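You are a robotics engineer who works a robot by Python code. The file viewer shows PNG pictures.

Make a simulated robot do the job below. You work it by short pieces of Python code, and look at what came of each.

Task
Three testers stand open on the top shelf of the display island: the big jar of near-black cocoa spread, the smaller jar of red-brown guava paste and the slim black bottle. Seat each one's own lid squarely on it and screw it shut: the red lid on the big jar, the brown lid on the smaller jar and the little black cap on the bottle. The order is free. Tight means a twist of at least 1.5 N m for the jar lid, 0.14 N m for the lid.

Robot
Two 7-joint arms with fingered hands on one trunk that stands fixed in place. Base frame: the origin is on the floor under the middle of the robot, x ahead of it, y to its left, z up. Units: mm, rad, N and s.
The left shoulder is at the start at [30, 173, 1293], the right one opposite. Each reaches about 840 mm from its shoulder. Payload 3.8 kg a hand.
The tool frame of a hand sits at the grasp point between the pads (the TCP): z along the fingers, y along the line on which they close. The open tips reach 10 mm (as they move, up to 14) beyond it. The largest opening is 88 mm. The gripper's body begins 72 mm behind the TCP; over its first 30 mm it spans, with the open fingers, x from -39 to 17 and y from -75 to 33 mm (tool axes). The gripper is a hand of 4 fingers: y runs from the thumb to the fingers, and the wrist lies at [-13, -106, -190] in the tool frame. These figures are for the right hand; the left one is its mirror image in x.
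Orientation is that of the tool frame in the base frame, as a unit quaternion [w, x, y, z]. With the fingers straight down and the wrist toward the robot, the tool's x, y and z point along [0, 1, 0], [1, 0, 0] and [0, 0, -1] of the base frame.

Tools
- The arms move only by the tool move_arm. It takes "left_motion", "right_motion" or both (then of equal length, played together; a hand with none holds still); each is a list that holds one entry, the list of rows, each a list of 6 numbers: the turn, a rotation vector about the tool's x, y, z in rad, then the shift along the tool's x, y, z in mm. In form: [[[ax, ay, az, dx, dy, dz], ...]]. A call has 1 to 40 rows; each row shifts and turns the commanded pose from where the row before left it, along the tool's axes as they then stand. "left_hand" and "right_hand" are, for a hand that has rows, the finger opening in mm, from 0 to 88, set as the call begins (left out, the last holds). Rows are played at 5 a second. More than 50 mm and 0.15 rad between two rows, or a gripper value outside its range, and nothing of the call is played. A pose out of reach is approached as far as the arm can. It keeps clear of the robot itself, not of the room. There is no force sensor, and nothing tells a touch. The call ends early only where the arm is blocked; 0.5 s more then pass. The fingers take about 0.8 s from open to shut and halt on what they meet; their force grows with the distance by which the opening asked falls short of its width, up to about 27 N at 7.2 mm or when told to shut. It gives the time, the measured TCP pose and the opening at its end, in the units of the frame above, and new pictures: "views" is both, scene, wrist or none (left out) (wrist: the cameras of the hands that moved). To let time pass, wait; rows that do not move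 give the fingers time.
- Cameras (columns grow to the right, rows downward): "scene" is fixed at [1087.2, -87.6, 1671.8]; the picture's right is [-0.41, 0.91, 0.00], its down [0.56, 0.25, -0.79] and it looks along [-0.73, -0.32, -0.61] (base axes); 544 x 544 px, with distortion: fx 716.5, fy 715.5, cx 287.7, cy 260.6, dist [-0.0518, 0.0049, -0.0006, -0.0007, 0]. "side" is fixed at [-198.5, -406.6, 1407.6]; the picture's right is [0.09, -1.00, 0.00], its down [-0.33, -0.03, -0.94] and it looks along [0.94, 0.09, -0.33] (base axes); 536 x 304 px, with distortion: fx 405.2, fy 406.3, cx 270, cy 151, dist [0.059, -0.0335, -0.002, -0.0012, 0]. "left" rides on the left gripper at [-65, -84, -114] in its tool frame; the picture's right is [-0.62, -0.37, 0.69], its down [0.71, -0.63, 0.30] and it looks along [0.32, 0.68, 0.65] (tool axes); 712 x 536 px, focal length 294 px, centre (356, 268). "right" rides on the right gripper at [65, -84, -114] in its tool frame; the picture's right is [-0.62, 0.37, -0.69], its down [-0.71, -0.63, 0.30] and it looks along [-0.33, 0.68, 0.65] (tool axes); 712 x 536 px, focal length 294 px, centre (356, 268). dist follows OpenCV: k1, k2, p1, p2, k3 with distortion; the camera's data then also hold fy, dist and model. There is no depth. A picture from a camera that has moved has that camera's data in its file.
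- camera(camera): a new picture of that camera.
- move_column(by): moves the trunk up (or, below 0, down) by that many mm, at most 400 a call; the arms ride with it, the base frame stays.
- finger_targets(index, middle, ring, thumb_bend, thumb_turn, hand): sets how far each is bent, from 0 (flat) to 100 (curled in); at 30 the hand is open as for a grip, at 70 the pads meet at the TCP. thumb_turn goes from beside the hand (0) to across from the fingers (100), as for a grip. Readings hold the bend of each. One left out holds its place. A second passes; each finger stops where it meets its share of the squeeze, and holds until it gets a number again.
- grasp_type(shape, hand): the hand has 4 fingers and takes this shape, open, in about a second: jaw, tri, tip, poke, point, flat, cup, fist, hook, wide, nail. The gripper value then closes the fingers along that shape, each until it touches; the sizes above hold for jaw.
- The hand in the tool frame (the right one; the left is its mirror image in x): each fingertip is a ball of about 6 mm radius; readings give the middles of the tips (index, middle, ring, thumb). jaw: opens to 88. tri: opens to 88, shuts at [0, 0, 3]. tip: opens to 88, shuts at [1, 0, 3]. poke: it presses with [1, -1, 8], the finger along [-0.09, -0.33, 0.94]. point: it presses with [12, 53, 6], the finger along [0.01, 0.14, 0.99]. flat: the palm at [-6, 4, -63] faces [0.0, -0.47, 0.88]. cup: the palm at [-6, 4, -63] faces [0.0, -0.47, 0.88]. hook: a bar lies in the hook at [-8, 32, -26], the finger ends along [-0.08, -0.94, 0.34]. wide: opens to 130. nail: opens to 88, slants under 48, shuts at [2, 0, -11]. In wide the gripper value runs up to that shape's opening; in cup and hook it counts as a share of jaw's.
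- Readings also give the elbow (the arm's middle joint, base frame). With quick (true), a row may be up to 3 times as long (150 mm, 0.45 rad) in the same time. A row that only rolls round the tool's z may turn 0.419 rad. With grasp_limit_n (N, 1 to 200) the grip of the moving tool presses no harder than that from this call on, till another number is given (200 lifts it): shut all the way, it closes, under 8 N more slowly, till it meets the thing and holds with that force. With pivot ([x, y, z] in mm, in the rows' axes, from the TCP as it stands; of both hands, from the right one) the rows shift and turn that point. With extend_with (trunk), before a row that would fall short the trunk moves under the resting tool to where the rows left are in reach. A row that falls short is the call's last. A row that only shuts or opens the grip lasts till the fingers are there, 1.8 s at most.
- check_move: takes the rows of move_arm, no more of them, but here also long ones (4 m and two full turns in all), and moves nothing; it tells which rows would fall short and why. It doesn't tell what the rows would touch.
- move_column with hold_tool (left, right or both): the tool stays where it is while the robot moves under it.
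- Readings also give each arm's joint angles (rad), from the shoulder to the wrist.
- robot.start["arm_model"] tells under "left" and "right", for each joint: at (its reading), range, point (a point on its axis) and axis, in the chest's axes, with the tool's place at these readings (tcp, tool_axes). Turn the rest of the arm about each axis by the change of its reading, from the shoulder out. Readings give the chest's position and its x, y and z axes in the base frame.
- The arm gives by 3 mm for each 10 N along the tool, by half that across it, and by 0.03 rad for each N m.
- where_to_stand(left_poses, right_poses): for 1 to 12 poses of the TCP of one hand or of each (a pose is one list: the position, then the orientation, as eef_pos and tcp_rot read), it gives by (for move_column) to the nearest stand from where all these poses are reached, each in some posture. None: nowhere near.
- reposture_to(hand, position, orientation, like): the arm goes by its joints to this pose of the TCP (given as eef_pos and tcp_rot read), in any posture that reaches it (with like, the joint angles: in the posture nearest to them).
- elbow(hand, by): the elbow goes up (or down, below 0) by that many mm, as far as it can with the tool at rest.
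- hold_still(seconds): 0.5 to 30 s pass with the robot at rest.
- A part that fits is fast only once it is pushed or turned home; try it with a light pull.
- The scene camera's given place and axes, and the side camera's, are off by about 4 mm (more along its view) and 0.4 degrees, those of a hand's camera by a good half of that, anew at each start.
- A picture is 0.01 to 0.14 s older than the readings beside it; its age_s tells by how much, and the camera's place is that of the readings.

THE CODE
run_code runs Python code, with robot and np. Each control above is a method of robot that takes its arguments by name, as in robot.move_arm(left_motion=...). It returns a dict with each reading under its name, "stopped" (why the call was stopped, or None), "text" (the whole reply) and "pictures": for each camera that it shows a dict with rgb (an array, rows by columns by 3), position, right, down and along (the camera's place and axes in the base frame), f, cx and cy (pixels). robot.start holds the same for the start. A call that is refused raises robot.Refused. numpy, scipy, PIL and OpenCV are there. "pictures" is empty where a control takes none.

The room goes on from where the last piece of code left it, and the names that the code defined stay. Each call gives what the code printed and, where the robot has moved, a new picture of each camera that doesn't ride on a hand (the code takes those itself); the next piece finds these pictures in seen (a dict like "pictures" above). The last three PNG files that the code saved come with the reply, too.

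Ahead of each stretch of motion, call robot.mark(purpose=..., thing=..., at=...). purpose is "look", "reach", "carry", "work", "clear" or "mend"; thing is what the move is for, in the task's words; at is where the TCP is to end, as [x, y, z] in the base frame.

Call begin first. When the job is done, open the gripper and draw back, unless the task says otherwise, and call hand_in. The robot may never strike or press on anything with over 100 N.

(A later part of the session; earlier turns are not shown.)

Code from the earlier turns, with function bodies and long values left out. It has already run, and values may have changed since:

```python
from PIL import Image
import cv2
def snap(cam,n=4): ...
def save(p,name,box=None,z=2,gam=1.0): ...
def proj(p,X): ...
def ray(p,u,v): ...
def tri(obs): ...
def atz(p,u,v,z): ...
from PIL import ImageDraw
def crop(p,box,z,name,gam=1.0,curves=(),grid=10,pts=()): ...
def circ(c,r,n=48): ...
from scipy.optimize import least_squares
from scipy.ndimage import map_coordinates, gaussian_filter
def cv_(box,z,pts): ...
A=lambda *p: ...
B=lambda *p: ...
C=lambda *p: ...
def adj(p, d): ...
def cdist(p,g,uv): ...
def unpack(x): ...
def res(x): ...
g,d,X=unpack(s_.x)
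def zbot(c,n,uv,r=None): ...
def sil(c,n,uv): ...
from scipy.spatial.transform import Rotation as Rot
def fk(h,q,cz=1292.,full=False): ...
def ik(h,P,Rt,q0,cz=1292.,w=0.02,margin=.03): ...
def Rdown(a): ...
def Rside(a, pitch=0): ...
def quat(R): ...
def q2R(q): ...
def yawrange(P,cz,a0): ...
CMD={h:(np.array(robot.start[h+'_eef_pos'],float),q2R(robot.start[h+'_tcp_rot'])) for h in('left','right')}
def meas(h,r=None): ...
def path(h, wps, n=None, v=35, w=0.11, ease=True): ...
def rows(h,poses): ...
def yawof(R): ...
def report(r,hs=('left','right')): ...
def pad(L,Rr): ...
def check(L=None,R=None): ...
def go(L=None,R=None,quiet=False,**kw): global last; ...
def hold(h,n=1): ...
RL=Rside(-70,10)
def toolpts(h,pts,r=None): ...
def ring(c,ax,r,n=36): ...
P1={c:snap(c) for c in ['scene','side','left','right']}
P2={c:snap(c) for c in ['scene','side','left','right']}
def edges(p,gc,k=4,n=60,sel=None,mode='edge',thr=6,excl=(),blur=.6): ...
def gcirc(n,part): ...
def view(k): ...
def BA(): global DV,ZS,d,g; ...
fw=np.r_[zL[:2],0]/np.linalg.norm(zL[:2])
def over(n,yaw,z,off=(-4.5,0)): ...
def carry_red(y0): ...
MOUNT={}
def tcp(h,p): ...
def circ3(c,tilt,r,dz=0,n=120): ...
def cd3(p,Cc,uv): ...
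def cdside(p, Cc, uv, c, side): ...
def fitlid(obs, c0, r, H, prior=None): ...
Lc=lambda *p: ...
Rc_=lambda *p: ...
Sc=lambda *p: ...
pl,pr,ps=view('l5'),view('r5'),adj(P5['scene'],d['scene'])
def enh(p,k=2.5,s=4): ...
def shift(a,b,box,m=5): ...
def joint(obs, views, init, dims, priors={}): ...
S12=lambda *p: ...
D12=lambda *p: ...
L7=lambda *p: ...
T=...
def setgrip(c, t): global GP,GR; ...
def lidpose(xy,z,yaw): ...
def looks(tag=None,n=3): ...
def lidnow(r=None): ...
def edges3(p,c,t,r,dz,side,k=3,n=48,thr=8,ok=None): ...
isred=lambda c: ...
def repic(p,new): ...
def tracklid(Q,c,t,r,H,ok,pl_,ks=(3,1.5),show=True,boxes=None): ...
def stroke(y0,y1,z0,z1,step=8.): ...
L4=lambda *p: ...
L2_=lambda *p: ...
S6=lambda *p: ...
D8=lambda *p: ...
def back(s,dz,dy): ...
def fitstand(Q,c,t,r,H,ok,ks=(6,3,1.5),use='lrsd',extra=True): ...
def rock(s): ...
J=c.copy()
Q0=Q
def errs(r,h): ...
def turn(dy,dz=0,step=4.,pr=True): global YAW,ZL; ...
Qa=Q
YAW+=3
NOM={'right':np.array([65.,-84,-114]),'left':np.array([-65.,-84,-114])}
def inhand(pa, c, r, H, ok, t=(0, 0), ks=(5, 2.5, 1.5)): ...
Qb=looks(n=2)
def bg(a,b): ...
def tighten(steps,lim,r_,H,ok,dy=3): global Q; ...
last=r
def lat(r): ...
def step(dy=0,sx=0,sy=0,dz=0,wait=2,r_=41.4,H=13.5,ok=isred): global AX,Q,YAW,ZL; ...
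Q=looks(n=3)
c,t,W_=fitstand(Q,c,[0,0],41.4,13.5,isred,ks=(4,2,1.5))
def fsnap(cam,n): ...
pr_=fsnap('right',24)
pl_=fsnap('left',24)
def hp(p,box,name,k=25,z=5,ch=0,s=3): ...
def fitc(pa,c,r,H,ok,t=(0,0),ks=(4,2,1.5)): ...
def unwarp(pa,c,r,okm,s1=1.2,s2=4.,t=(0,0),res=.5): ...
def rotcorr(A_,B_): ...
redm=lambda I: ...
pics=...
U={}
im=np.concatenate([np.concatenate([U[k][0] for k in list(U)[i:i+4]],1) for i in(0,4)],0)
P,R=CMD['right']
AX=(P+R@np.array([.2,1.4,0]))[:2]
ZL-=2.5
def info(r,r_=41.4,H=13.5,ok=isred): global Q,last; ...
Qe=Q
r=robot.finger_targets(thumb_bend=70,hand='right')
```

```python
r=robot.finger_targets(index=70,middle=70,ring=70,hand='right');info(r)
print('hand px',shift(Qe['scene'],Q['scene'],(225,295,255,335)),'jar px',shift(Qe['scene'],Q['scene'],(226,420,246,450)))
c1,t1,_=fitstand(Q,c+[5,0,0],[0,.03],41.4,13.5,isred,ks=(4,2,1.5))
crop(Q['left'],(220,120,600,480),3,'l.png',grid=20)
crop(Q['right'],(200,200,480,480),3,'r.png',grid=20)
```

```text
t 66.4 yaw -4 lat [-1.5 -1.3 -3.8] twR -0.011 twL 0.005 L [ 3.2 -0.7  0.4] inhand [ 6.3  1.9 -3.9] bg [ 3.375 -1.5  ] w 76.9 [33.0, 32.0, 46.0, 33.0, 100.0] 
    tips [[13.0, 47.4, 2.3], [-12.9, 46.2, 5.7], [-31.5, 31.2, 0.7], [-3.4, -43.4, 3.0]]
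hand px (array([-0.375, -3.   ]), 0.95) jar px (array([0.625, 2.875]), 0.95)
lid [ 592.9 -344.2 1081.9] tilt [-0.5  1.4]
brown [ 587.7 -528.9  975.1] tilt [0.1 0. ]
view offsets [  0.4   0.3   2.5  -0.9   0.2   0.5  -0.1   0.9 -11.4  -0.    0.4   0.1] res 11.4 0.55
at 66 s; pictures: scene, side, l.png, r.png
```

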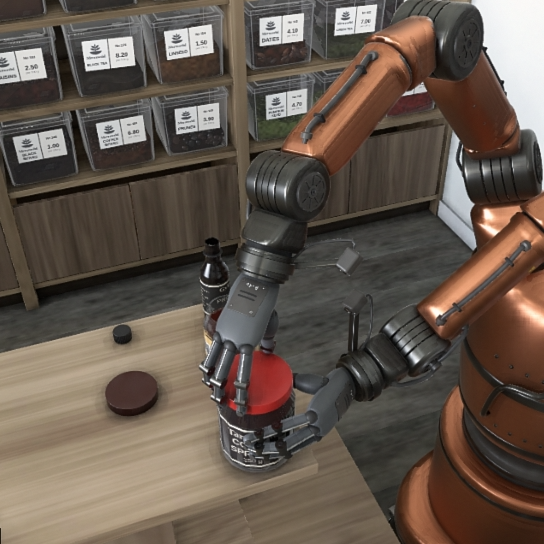

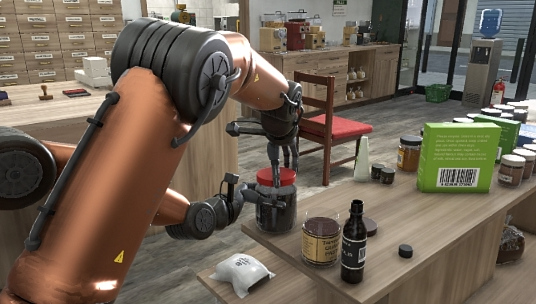

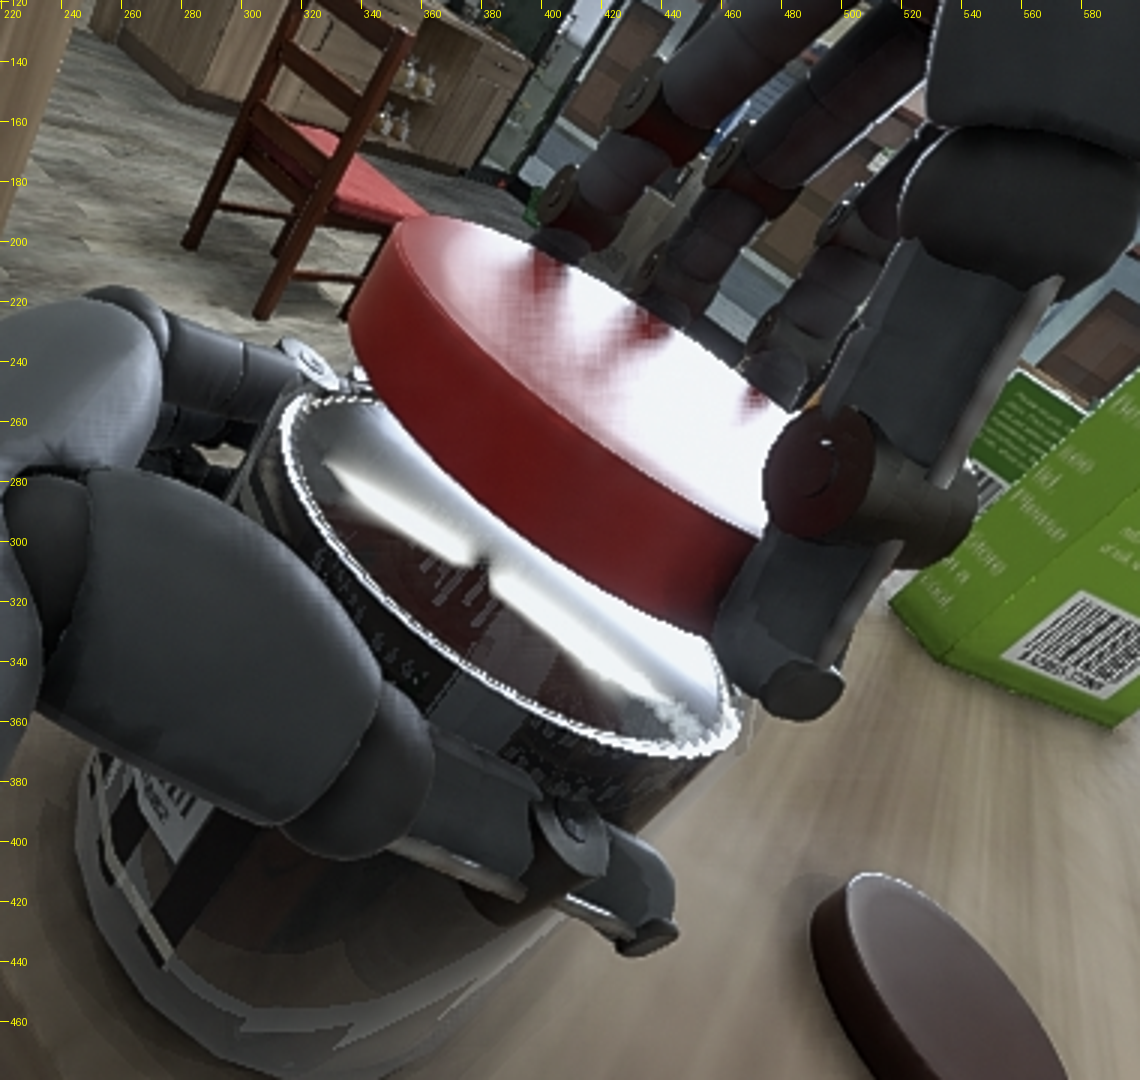

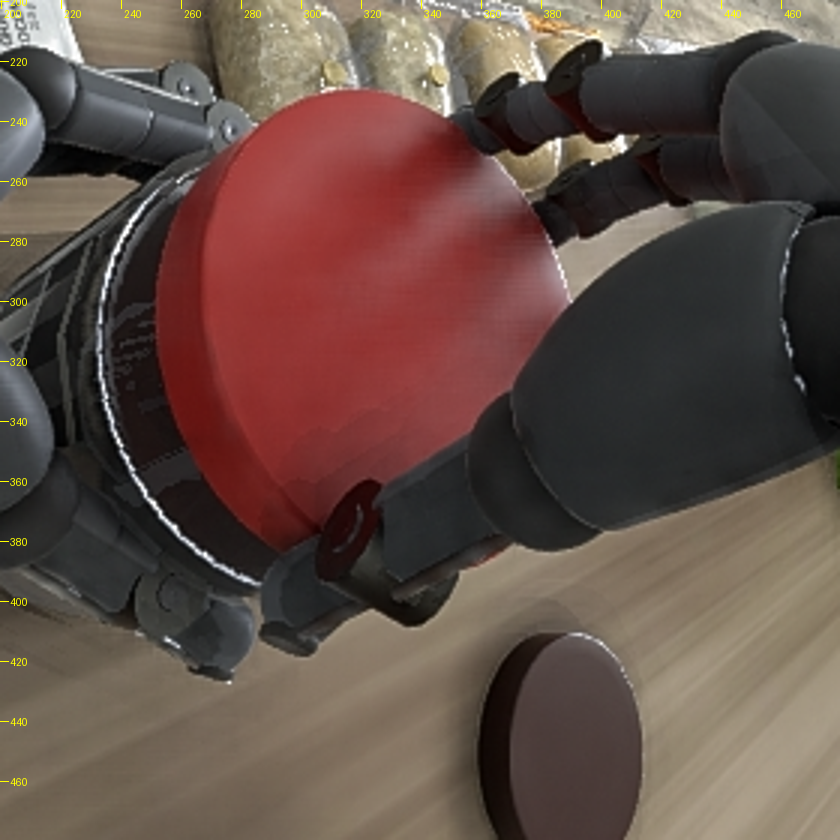

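```python
P,R=CMD['right'];GP=np.array([4.5,1.5,0]);AX=(P+R@GP)[:2]
robot.mark(purpose='work',thing='red lid',at=[float(x) for x in lidpose(AX,ZL,YAW-20)[0]])
for dy in (6,4,4,3,3):
    r=turn(dy,dz=.4,step=3,pr=False);ih=info(r)
    tw=errs(r,'right')[1][2]
    if tw>.056 or r['right_fingertips'][3][0]>1 or r['right_fingertips'][3][0]<-12 or np.linalg.norm(lat(r)[:2])>5.5:break
crop(Q['left'],(220,120,600,480),3,'l.png',grid=20)
crop(Q['right'],(200,200,480,480),3,'r.png',grid=20)
```

```text
t 67.3 yaw -10 lat [-0.9 -0.7 -3.4] twR 0.000 twL -0.003 L [ 3.2 -0.5  0.5] inhand [ 5.8  1.1 -4.3] bg [ 1.125 -3.125] w 76.8 [33.0, 32.0, 46.0, 33.0, 100.0] 
    tips [[13.8, 46.5, 1.7], [-13.8, 46.6, 7.8], [-31.5, 31.2, 0.7], [-7.0, -42.3, 3.4]]
t 68.1 yaw -14 lat [-3.  -1.4 -2.6] twR 0.011 twL -0.008 L [3.4 0.3 0.9] inhand [ 6.1  1.  -5.2] bg [-1.    -4.625] w 76.6 [33.0, 32.0, 47.0, 33.0, 100.0] 
    tips [[16.3, 46.0, 1.2], [-16.5, 44.6, 8.0], [-32.1, 30.3, 1.0], [-9.4, -41.8, 2.6]]
t 69.0 yaw -18 lat [-2.8 -0.9 -2. ] twR 0.010 twL -0.011 L [3.6 0.3 0.9] inhand [ 6.2  0.8 -5.9] bg [-2.5   -5.625] w 76.6 [33.0, 33.0, 47.0, 33.0, 100.0] 
    tips [[17.0, 46.0, 1.7], [-16.5, 44.6, 8.0], [-32.1, 30.3, 1.0], [-11.2, -40.4, 2.3]]
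t 69.5 yaw -21 lat [-0.7 -0.9 -1.6] twR 0.021 twL -0.014 L [3.6 0.7 0.8] inhand [ 6.1  0.9 -5.6] bg [-3.5  -5.75] w 76.1 [33.0, 33.0, 47.0, 33.0, 100.0] 
    tips [[17.0, 46.0, 1.7], [-16.5, 44.6, 8.0], [-32.1, 30.3, 1.0], [-13.7, -40.4, 1.7]]
at 70 s; pictures: scene, side, l.png, r.png
```

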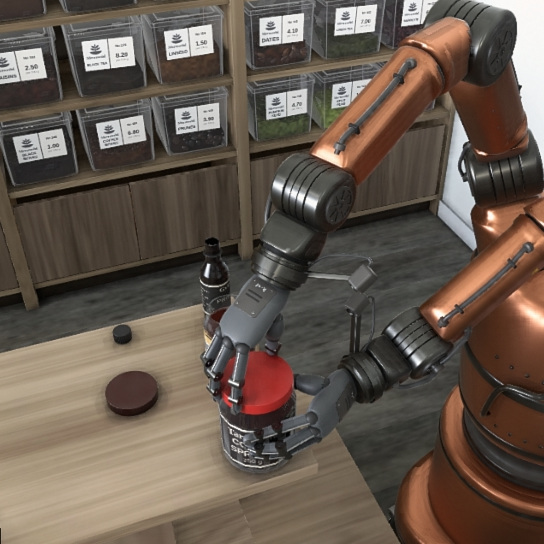

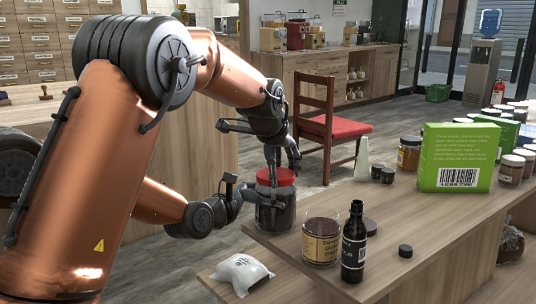

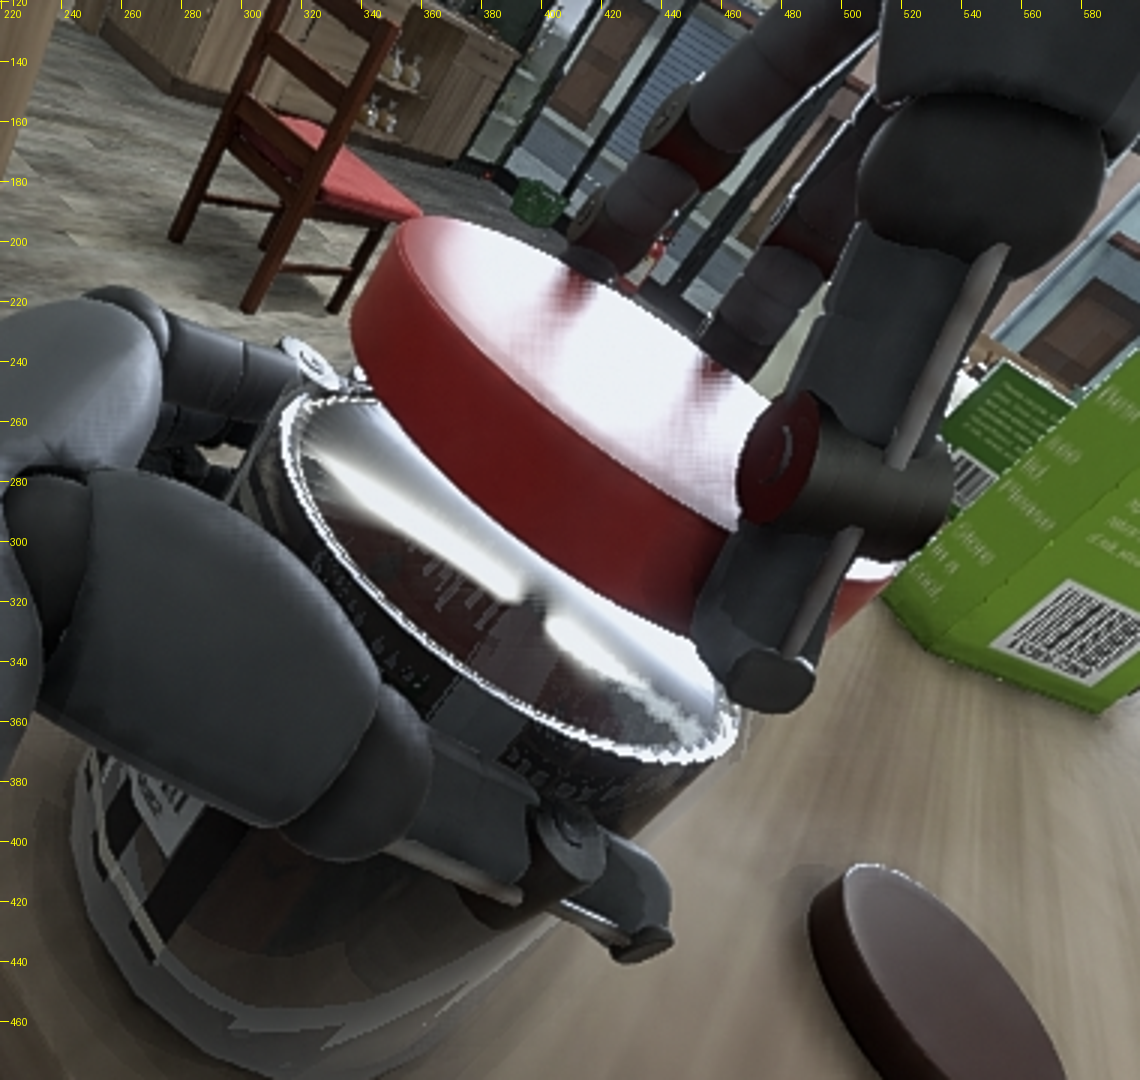

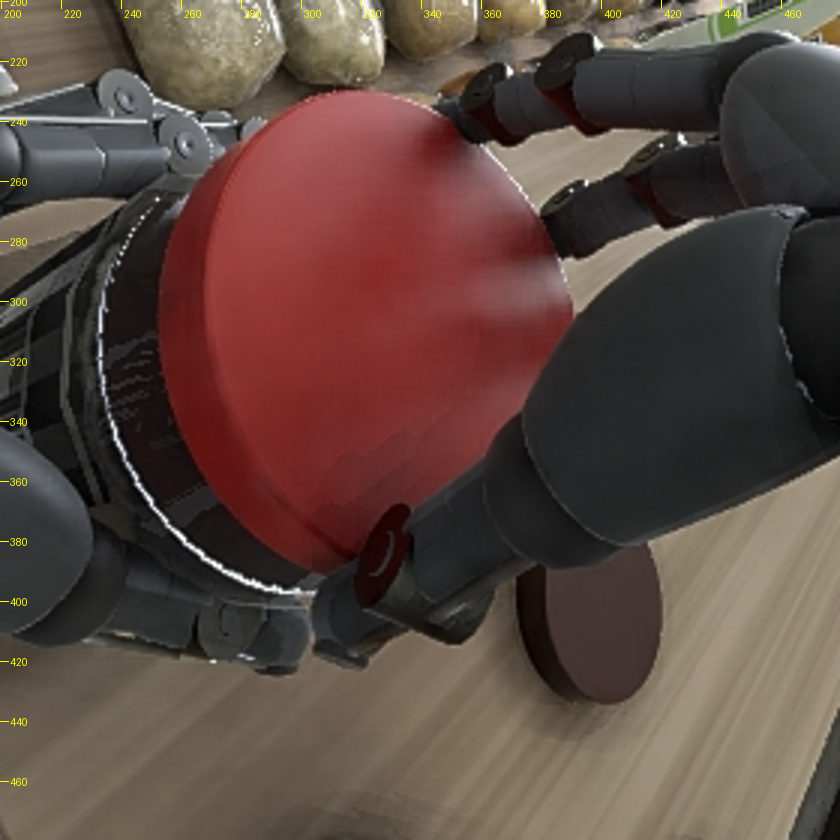

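```python
def step2(dy=0,sx=0,sy=0,dz=0,lx=None,n=2,**kw):
    global AX,YAW,ZL
    R=CMD['right'][1];AX=AX+(R@np.array([sx,sy,0]))[:2];YAW-=dy;ZL+=dz
    L=None if lx is None else path('left',[(CMD['left'][0]+lx,CMD['left'][1])],n=n)
    r=go(L,path('right',[lidpose(AX,ZL,YAW)],n=n),quiet=True);return r,info(r,**kw)
for k in range(3):
    r,ih=step2(4,2.,-3.5,-.5)
    tw=errs(r,'right')[1][2]
    if tw>.056 or r['right_fingertips'][3][0]>1 or np.linalg.norm(lat(r)[:2])>5:break
crop(Q['left'],(220,120,600,480),3,'l.png',grid=20)
crop(Q['right'],(200,200,480,480),3,'r.png',grid=20)
```

```text
t 70.4 yaw -25 lat [-1.1  0.9 -1.4] twR 0.019 twL -0.017 L [2.1 1.3 0.6] inhand [-1.5  4.   0.9] bg [-5.875 -5.75 ] w 76.1 [33.0, 32.0, 46.0, 33.0, 100.0] 
    tips [[17.9, 46.7, 1.9], [-15.8, 45.0, 8.3], [-32.1, 30.3, 1.0], [-15.4, -39.2, 2.8]]
t 71.1 yaw -29 lat [-3.1  3.2 -1.3] twR 0.026 twL -0.024 L [1.6 1.8 0.5] inhand [ 0.4  4.2 -3. ] bg [-8.   -7.25] w 76.0 [33.0, 31.0, 44.0, 33.0, 100.0] 
    tips [[18.2, 46.8, 1.6], [-14.8, 47.0, 8.7], [-33.2, 32.3, 0.4], [-16.5, -37.6, 1.6]]
t 72.1 yaw -33 lat [-3.2  3.6 -3.1] twR 0.029 twL -0.033 L [0.6 1.4 0.4] inhand [-3.3 22.4 10. ] bg [-10.875  -8.5  ] w 76.1 [32.0, 30.0, 42.0, 33.0, 100.0] 
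    tips [[18.2, 46.8, 1.6], [-15.0, 48.2, 6.6], [-33.6, 34.3, 2.5], [-18.9, -36.3, 0.8]]
at 72 s; pictures: scene, side, l.png, r.png
```

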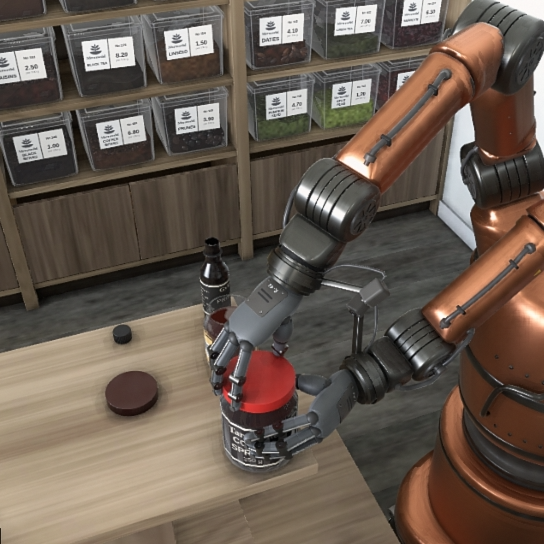

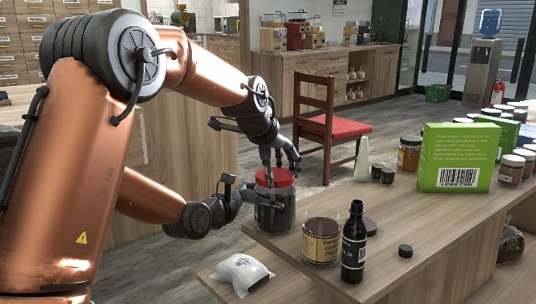

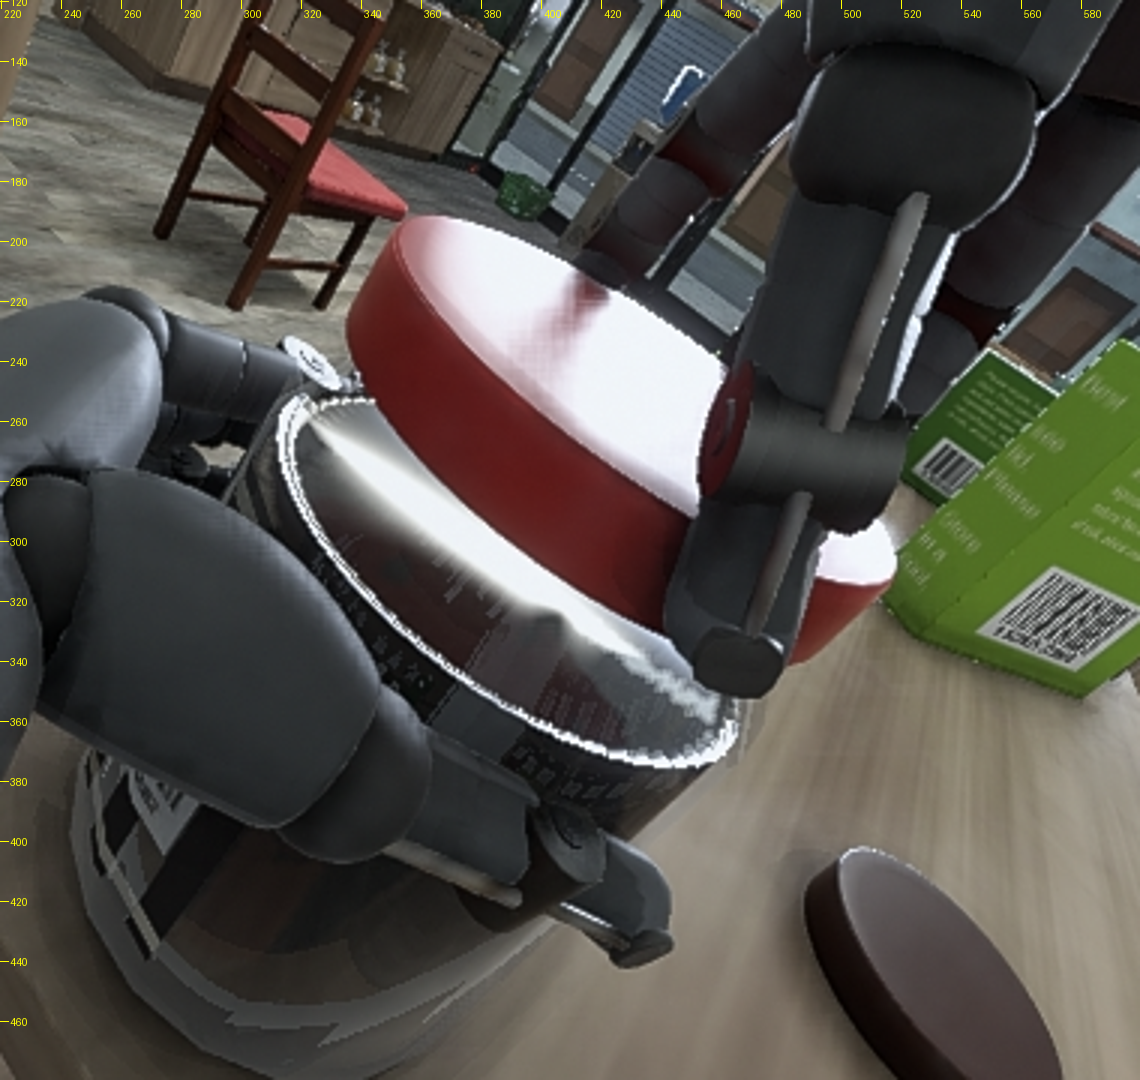

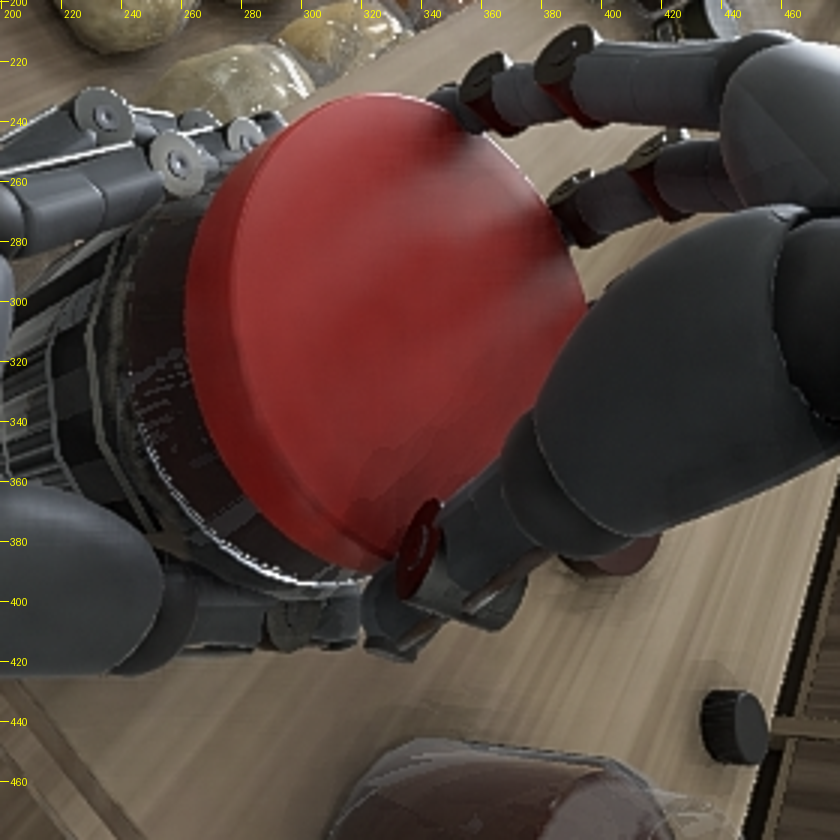

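```python
def toolframe(pa,h):
    raw=adj(pa,-d[h]);Rc=np.c_[raw['right'],raw['down'],raw['along']];R=Rot.from_matrix(Rc@MOUNT[h][1].T).as_matrix();return raw['position']-R@NOM[h],R
def profile(p,P,R,x,name,ys=(-130,100),zs=(-140,30),z=5,gam=.55):
    Y,Z=np.meshgrid(np.arange(ys[0],ys[1],1/z),np.arange(zs[0],zs[1],1/z))
    uv=proj(p,P+np.c_[np.full(Y.size,x),Y.ravel(),Z.ravel()]@R.T)
    I=cv2.remap(p['rgb'],uv[:,0].reshape(Y.shape).astype(np.float32),uv[:,1].reshape(Y.shape).astype(np.float32),cv2.INTER_CUBIC)
    im=Image.fromarray((255*(I/255.)**gam).astype(np.uint8));dr=ImageDraw.Draw(im)
    for y in range(ys[0],ys[1],10):
        for zz in range(zs[0],zs[1],10):
            a,b=(y-ys[0])*z,(zz-zs[0])*z;dr.ellipse([a-1,b-1,a+1,b+1],fill='lime')
        dr.text(((y-ys[0])*z,0),str(y),fill='yellow')
    for zz in range(zs[0],zs[1],10):dr.text((0,(zz-zs[0])*z),str(zz),fill='yellow')
    im.save(name)
P_,R_=toolframe(Q0['right'],'right');profile(Q0['left'],P_,R_,3,'a.png')
P_,R_=toolframe(view('r1'),'right');profile(adj(P1['scene'],d['scene']),P_,R_,3,'b.png',gam=.8)
P_,R_=toolframe(view('r2'),'right');profile(adj(P2['scene'],d['scene']),P_,R_,3,'c.png',gam=.8)
```

```text
at 72 s; pictures: a.png, b.png, c.png
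```

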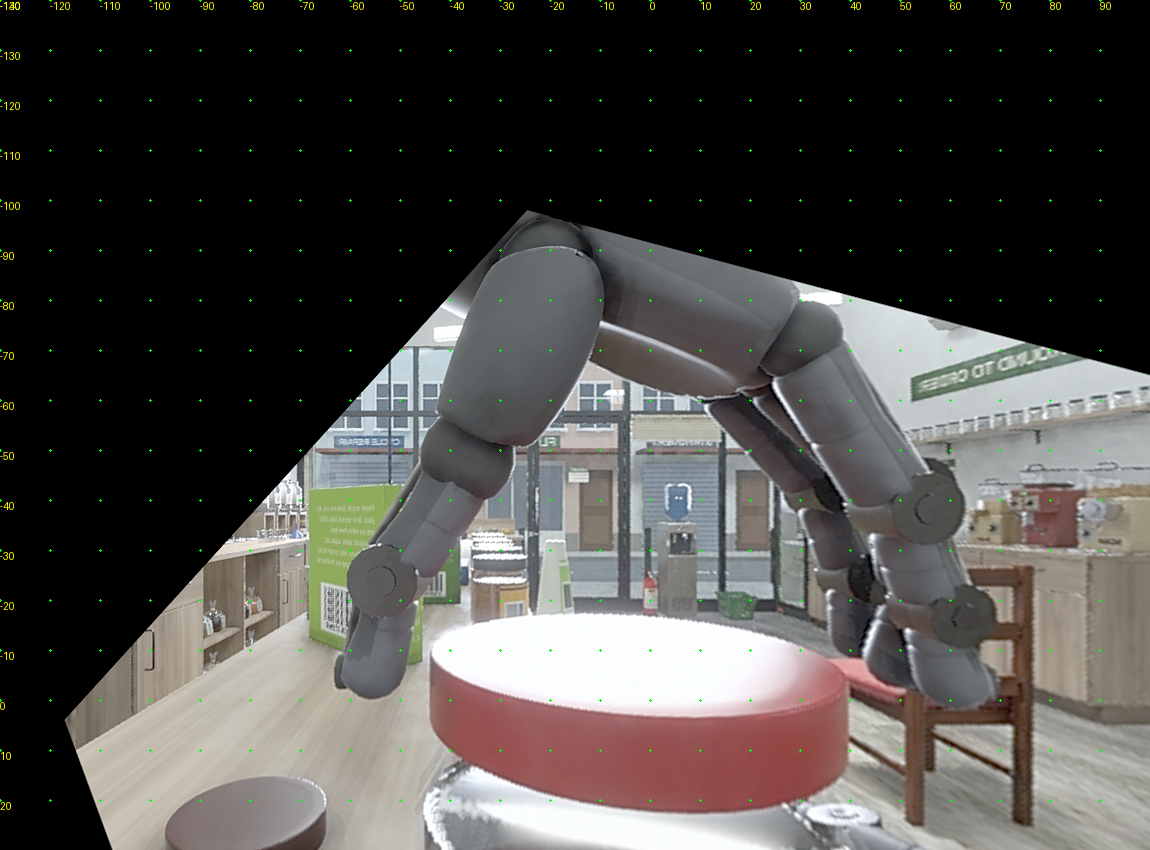

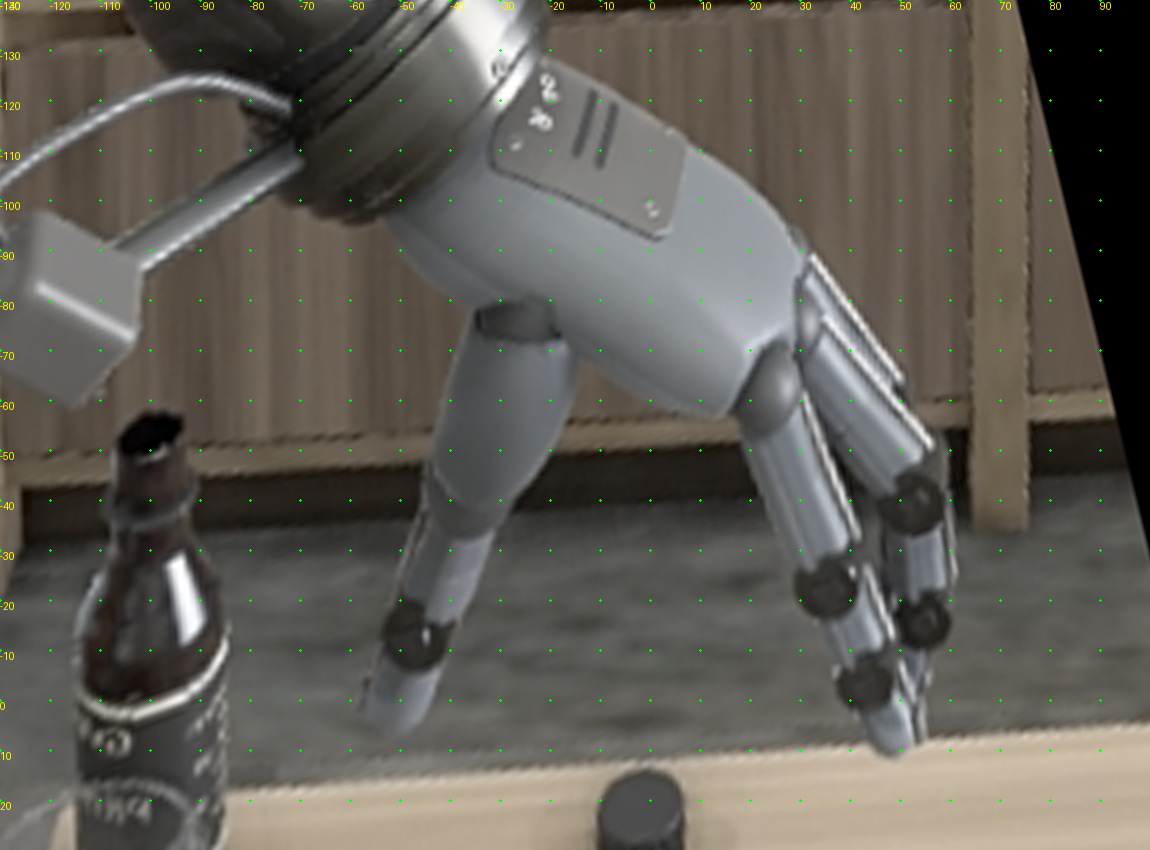

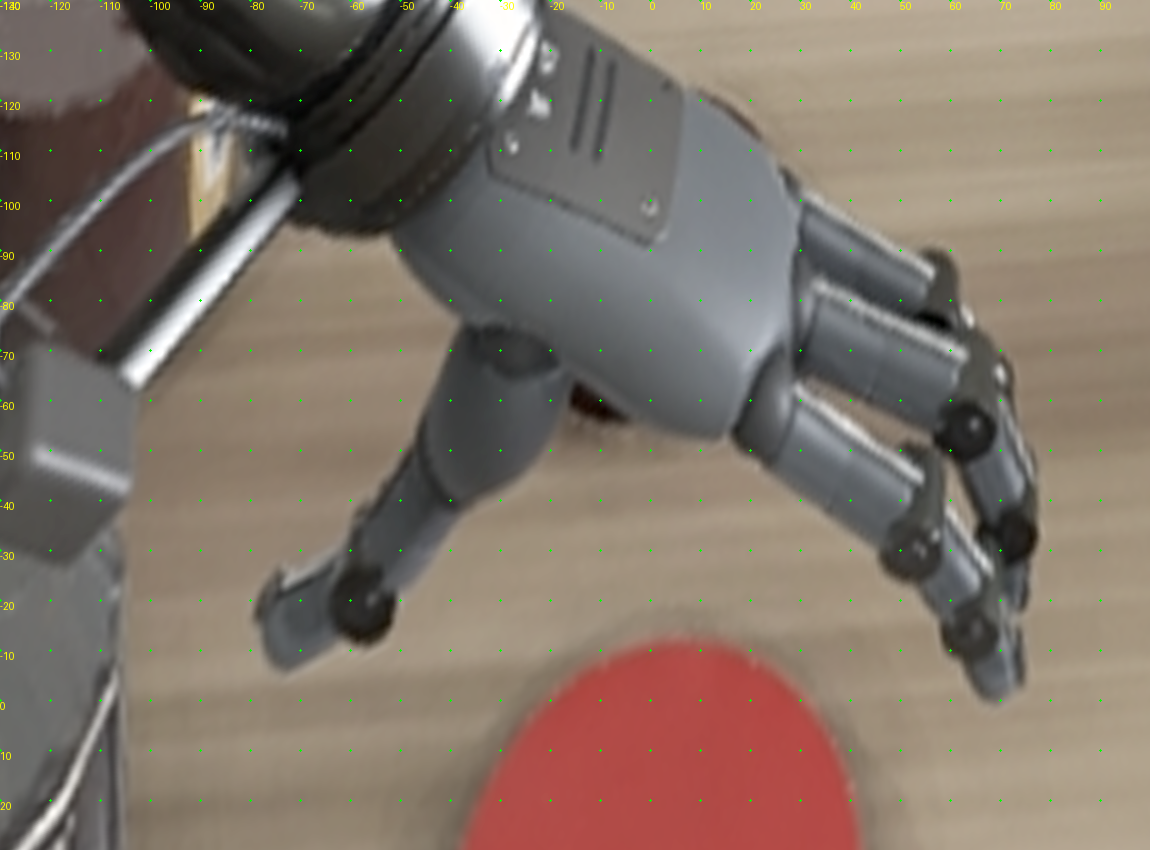

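```python
GP=np.array([-1.,0,0]);AX=np.array([589.3,-345.8]);YAW=10.;ZL=1076.
robot.mark(purpose='mend',thing='red lid',at=[float(x) for x in lidpose(AX,1052,YAW)[0]])
R_=path('right',[lidpose(AX,ZL,-28),lidpose(AX,ZL,YAW)],n=9)
r=go(R=R_,right_hand=104)
Lg=np.r_[AX,1013]+4*fw-np.array([1.,-.8,0])
r=go(L=hold('left',1)+path('left',[(Lg,RL)],n=3),left_hand=104)
r=go(L=hold('left',1),left_hand=0)
Q=looks(n=3);Qb=Q
c,t,W_=fitstand(Q,np.r_[AX,1081.8],[0,0],41.4,13.5,isred,ks=(5,3,1.5));print(inhand(Q['right'],c,41.4,13.5,isred))
crop(Q['left'],(220,80,600,480),3,'l.png',grid=20)
crop(Q['right'],(200,200,480,480),3,'r.png',grid=20)
```

```text
t 74.3 stopped None
right [ 591.4 -344.1 1075.9] err [ 2.3  0.7 -0.1] [ 0.001  0.002 -0.   ] yaw 10.0 w 98.5 tips [[5.1, 55.2, -0.4], [-8.9, 58.0, -1.3], [-23.3, 58.3, -4.1], [0.3, -58.0, -3.3]]
t 76.6 stopped None
left [ 590.7 -349.7 1013.4] err [ 1.  -0.9  0.4] [-0.001  0.003 -0.001] yaw 20.0 w 102.5 tips [[-5.1, 57.3, -1.8], [8.7, 58.2, -1.3], [23.1, 57.6, -4.1], [0.1, -58.4, -3.0]]
t 77.5 stopped None
left [ 591.9 -349.4 1013.7] err [ 2.2 -0.6  0.7] [-0.001  0.003 -0.001] yaw 20.0 w 88.9 tips [[-4.7, 50.9, 0.7], [8.7, 48.9, 2.6], [23.0, 49.9, -0.2], [-0.4, -53.3, -0.1]]
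lid [ 591.  -344.8 1081.4] tilt [0.1 0.3]
brown [ 587.7 -528.9  975.1] tilt [0.1 0. ]
view offsets [ 1.3  0.8  1.7 -1.2  0.2  0.3  0.8  0.1  0.3  0.3  0.8  0.1] res 1.8 0.42
[ 0.8 -2.7 -5.2]
at 77 s; pictures: scene, side, l.png, r.png
```

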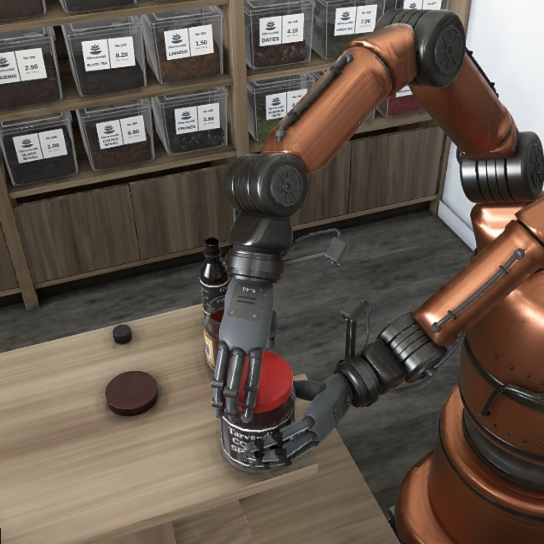

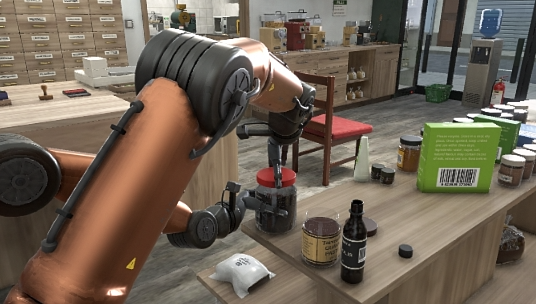

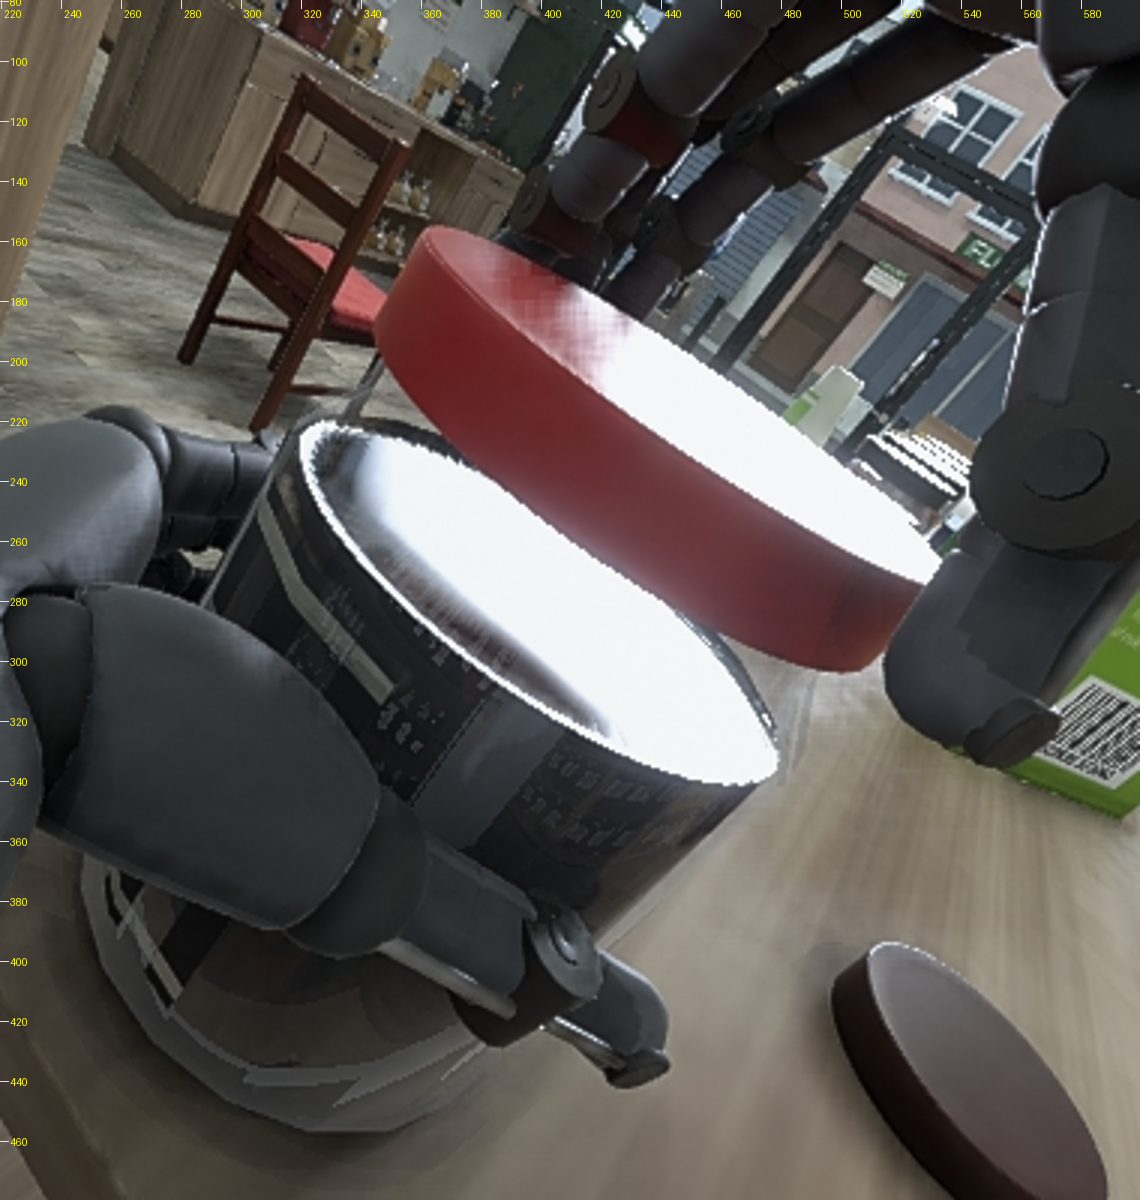

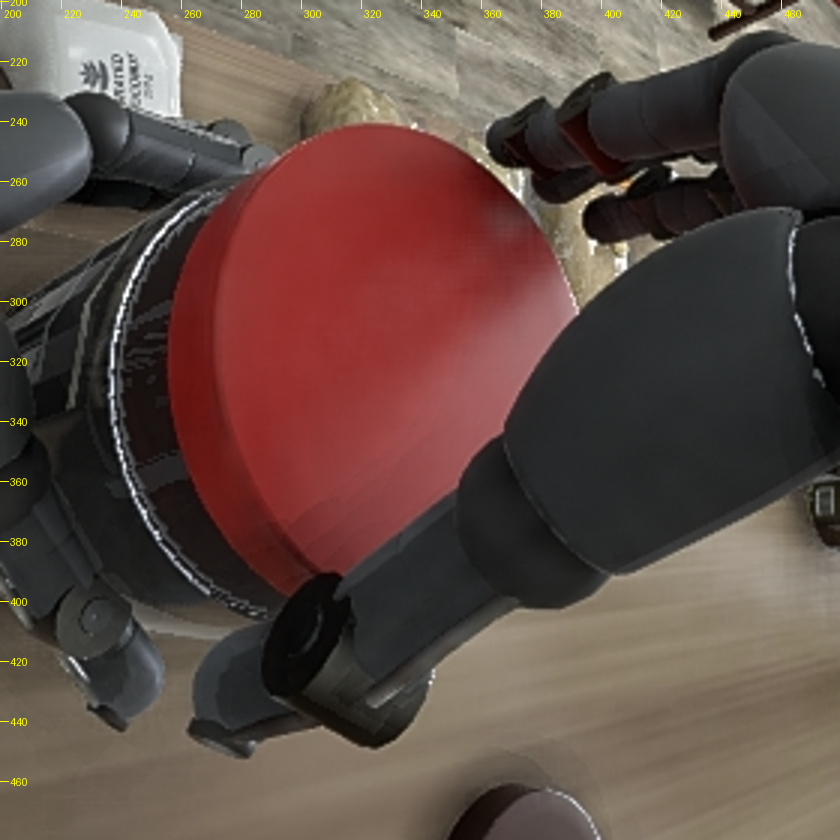

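```python
P,R=CMD['right'];AX=(P+R@np.array([.8,-2.2,0]))[:2];GP=np.array([-1.5,-.5,0])
r,ih=step2(0,0,0,-25,n=5);print(r['left_fingertips'],r['left_grip_width'])
crop(Q['left'],(220,60,660,480),3,'l.png',grid=20)
crop(Q['right'],(220,170,520,480),3,'r.png',grid=20)
```

```text
t 79.0 yaw 10 lat [ 0.9  0.2 -2.2] twR -0.003 twL -0.002 L [ 0.6 -0.8  0.1] inhand [ -3.2  -0.4 -29.2] bg [-0.375  1.375] w 103.6 [24.0, 25.0, 24.0, 3.0, 100.0] 
    tips [[4.3, 58.9, -3.4], [-8.9, 58.0, -1.3], [-23.3, 58.3, -4.1], [0.3, -58.0, -3.3]]
[[-3.5, 49.9, 0.8], [8.6, 48.0, 4.2], [23.1, 49.1, -0.4], [0.4, -48.7, 1.8]] 88.9
at 79 s; pictures: scene, side, l.png, r.png
```

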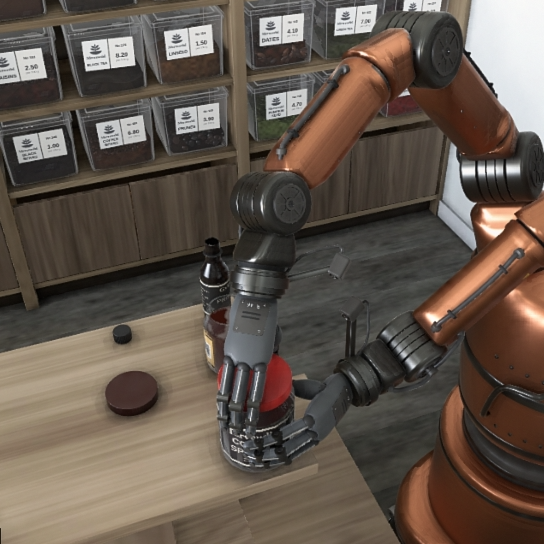

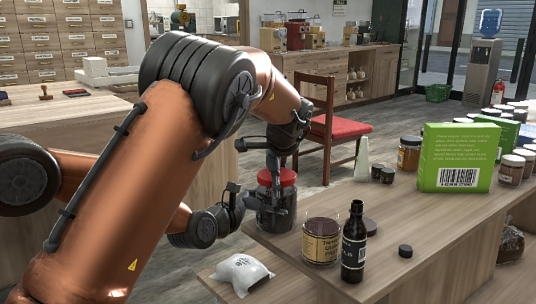

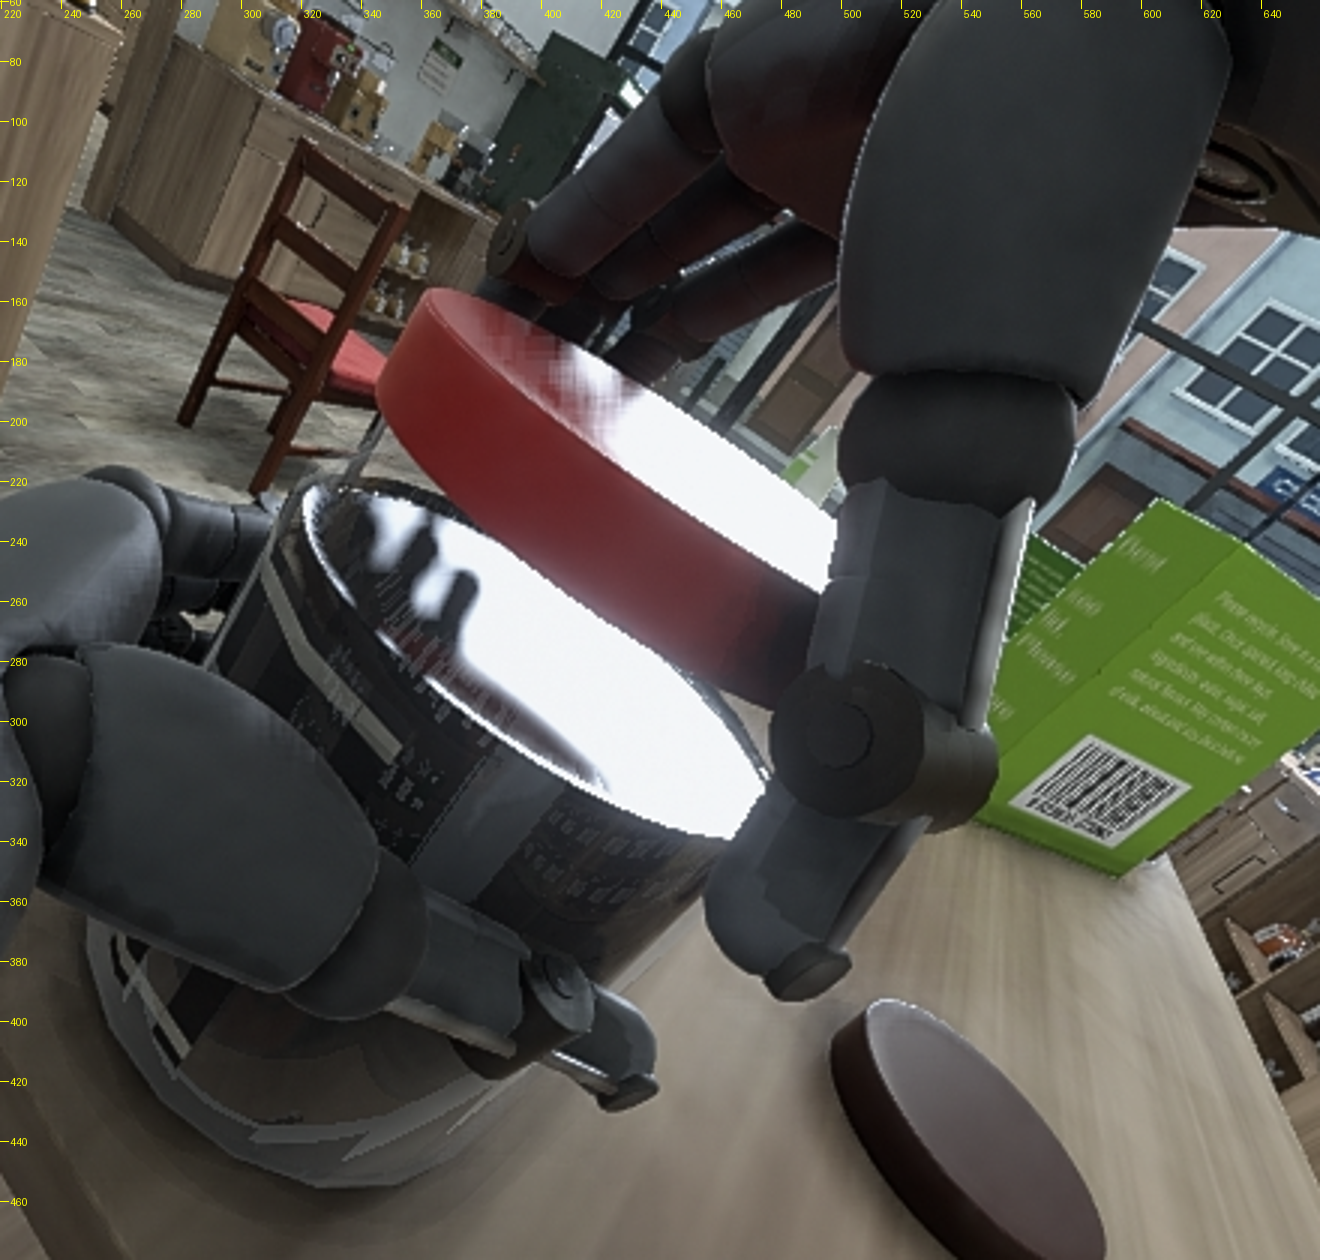

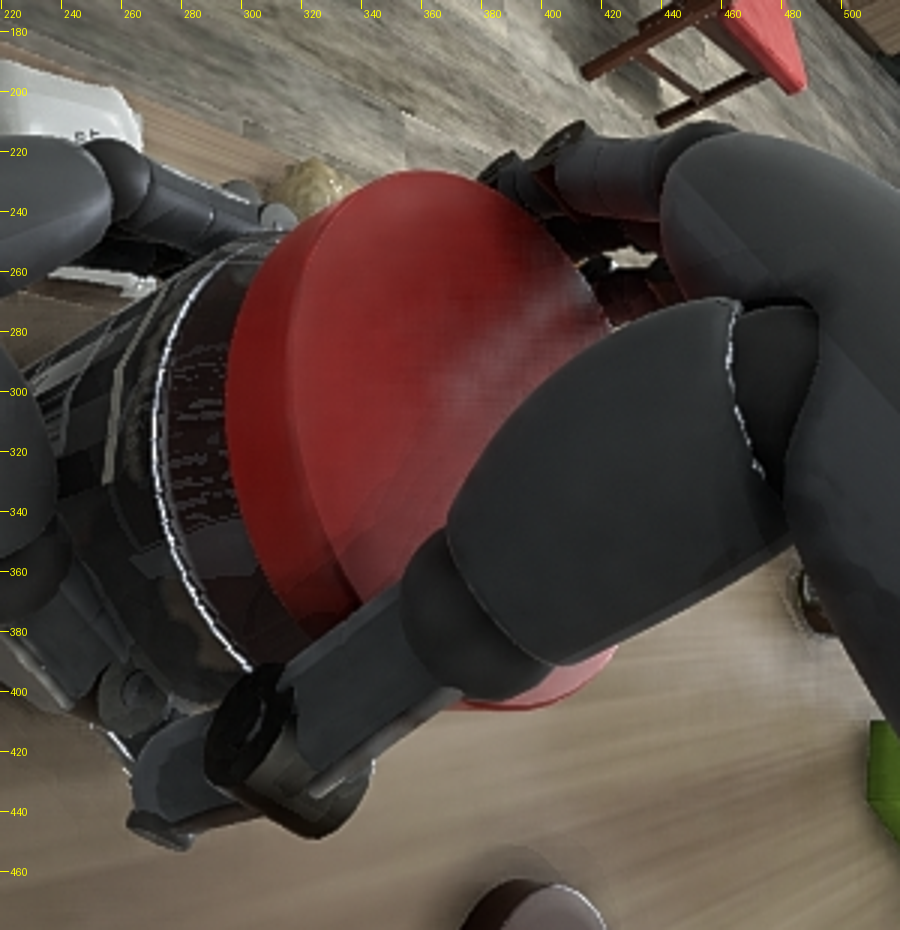

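```python
robot.mark(purpose='work',thing='red lid',at=[float(x) for x in lidpose(AX,1036,-8)[0]])
r,ih=step2(0,-1,0,-8,n=2)
r,ih=step2(0,0,0,-6,n=2)
crop(Q['left'],(220,60,660,480),3,'l.png',grid=20)
crop(Q['right'],(220,170,520,480),3,'r.png',grid=20)
```

```text
t 79.8 yaw 10 lat [ 1.7  0.6 -4.6] twR -0.003 twL 0.000 L [ 0.7 -0.6  0.1] inhand [ -2.5   0.3 -33.7] bg [0.375 1.125] w 103.6 [24.0, 25.0, 24.0, 3.0, 100.0] 
    tips [[5.1, 57.7, -2.9], [-8.9, 58.0, -1.3], [-23.3, 58.3, -4.1], [-0.3, -58.9, -3.2]]
t 80.6 yaw 10 lat [ 1.8  0.3 -8.6] twR -0.003 twL -0.002 L [ 0.5 -0.6  0.2] inhand [ -2.6  -0.  -35.7] bg [0.25 1.  ] w 105.4 [26.0, 25.0, 24.0, 0.0, 100.0] 
    tips [[5.4, 56.5, -2.9], [-8.9, 58.0, -1.3], [-23.3, 58.3, -4.1], [1.3, -59.5, -3.2]]
at 81 s; pictures: scene, side, l.png, r.png
```

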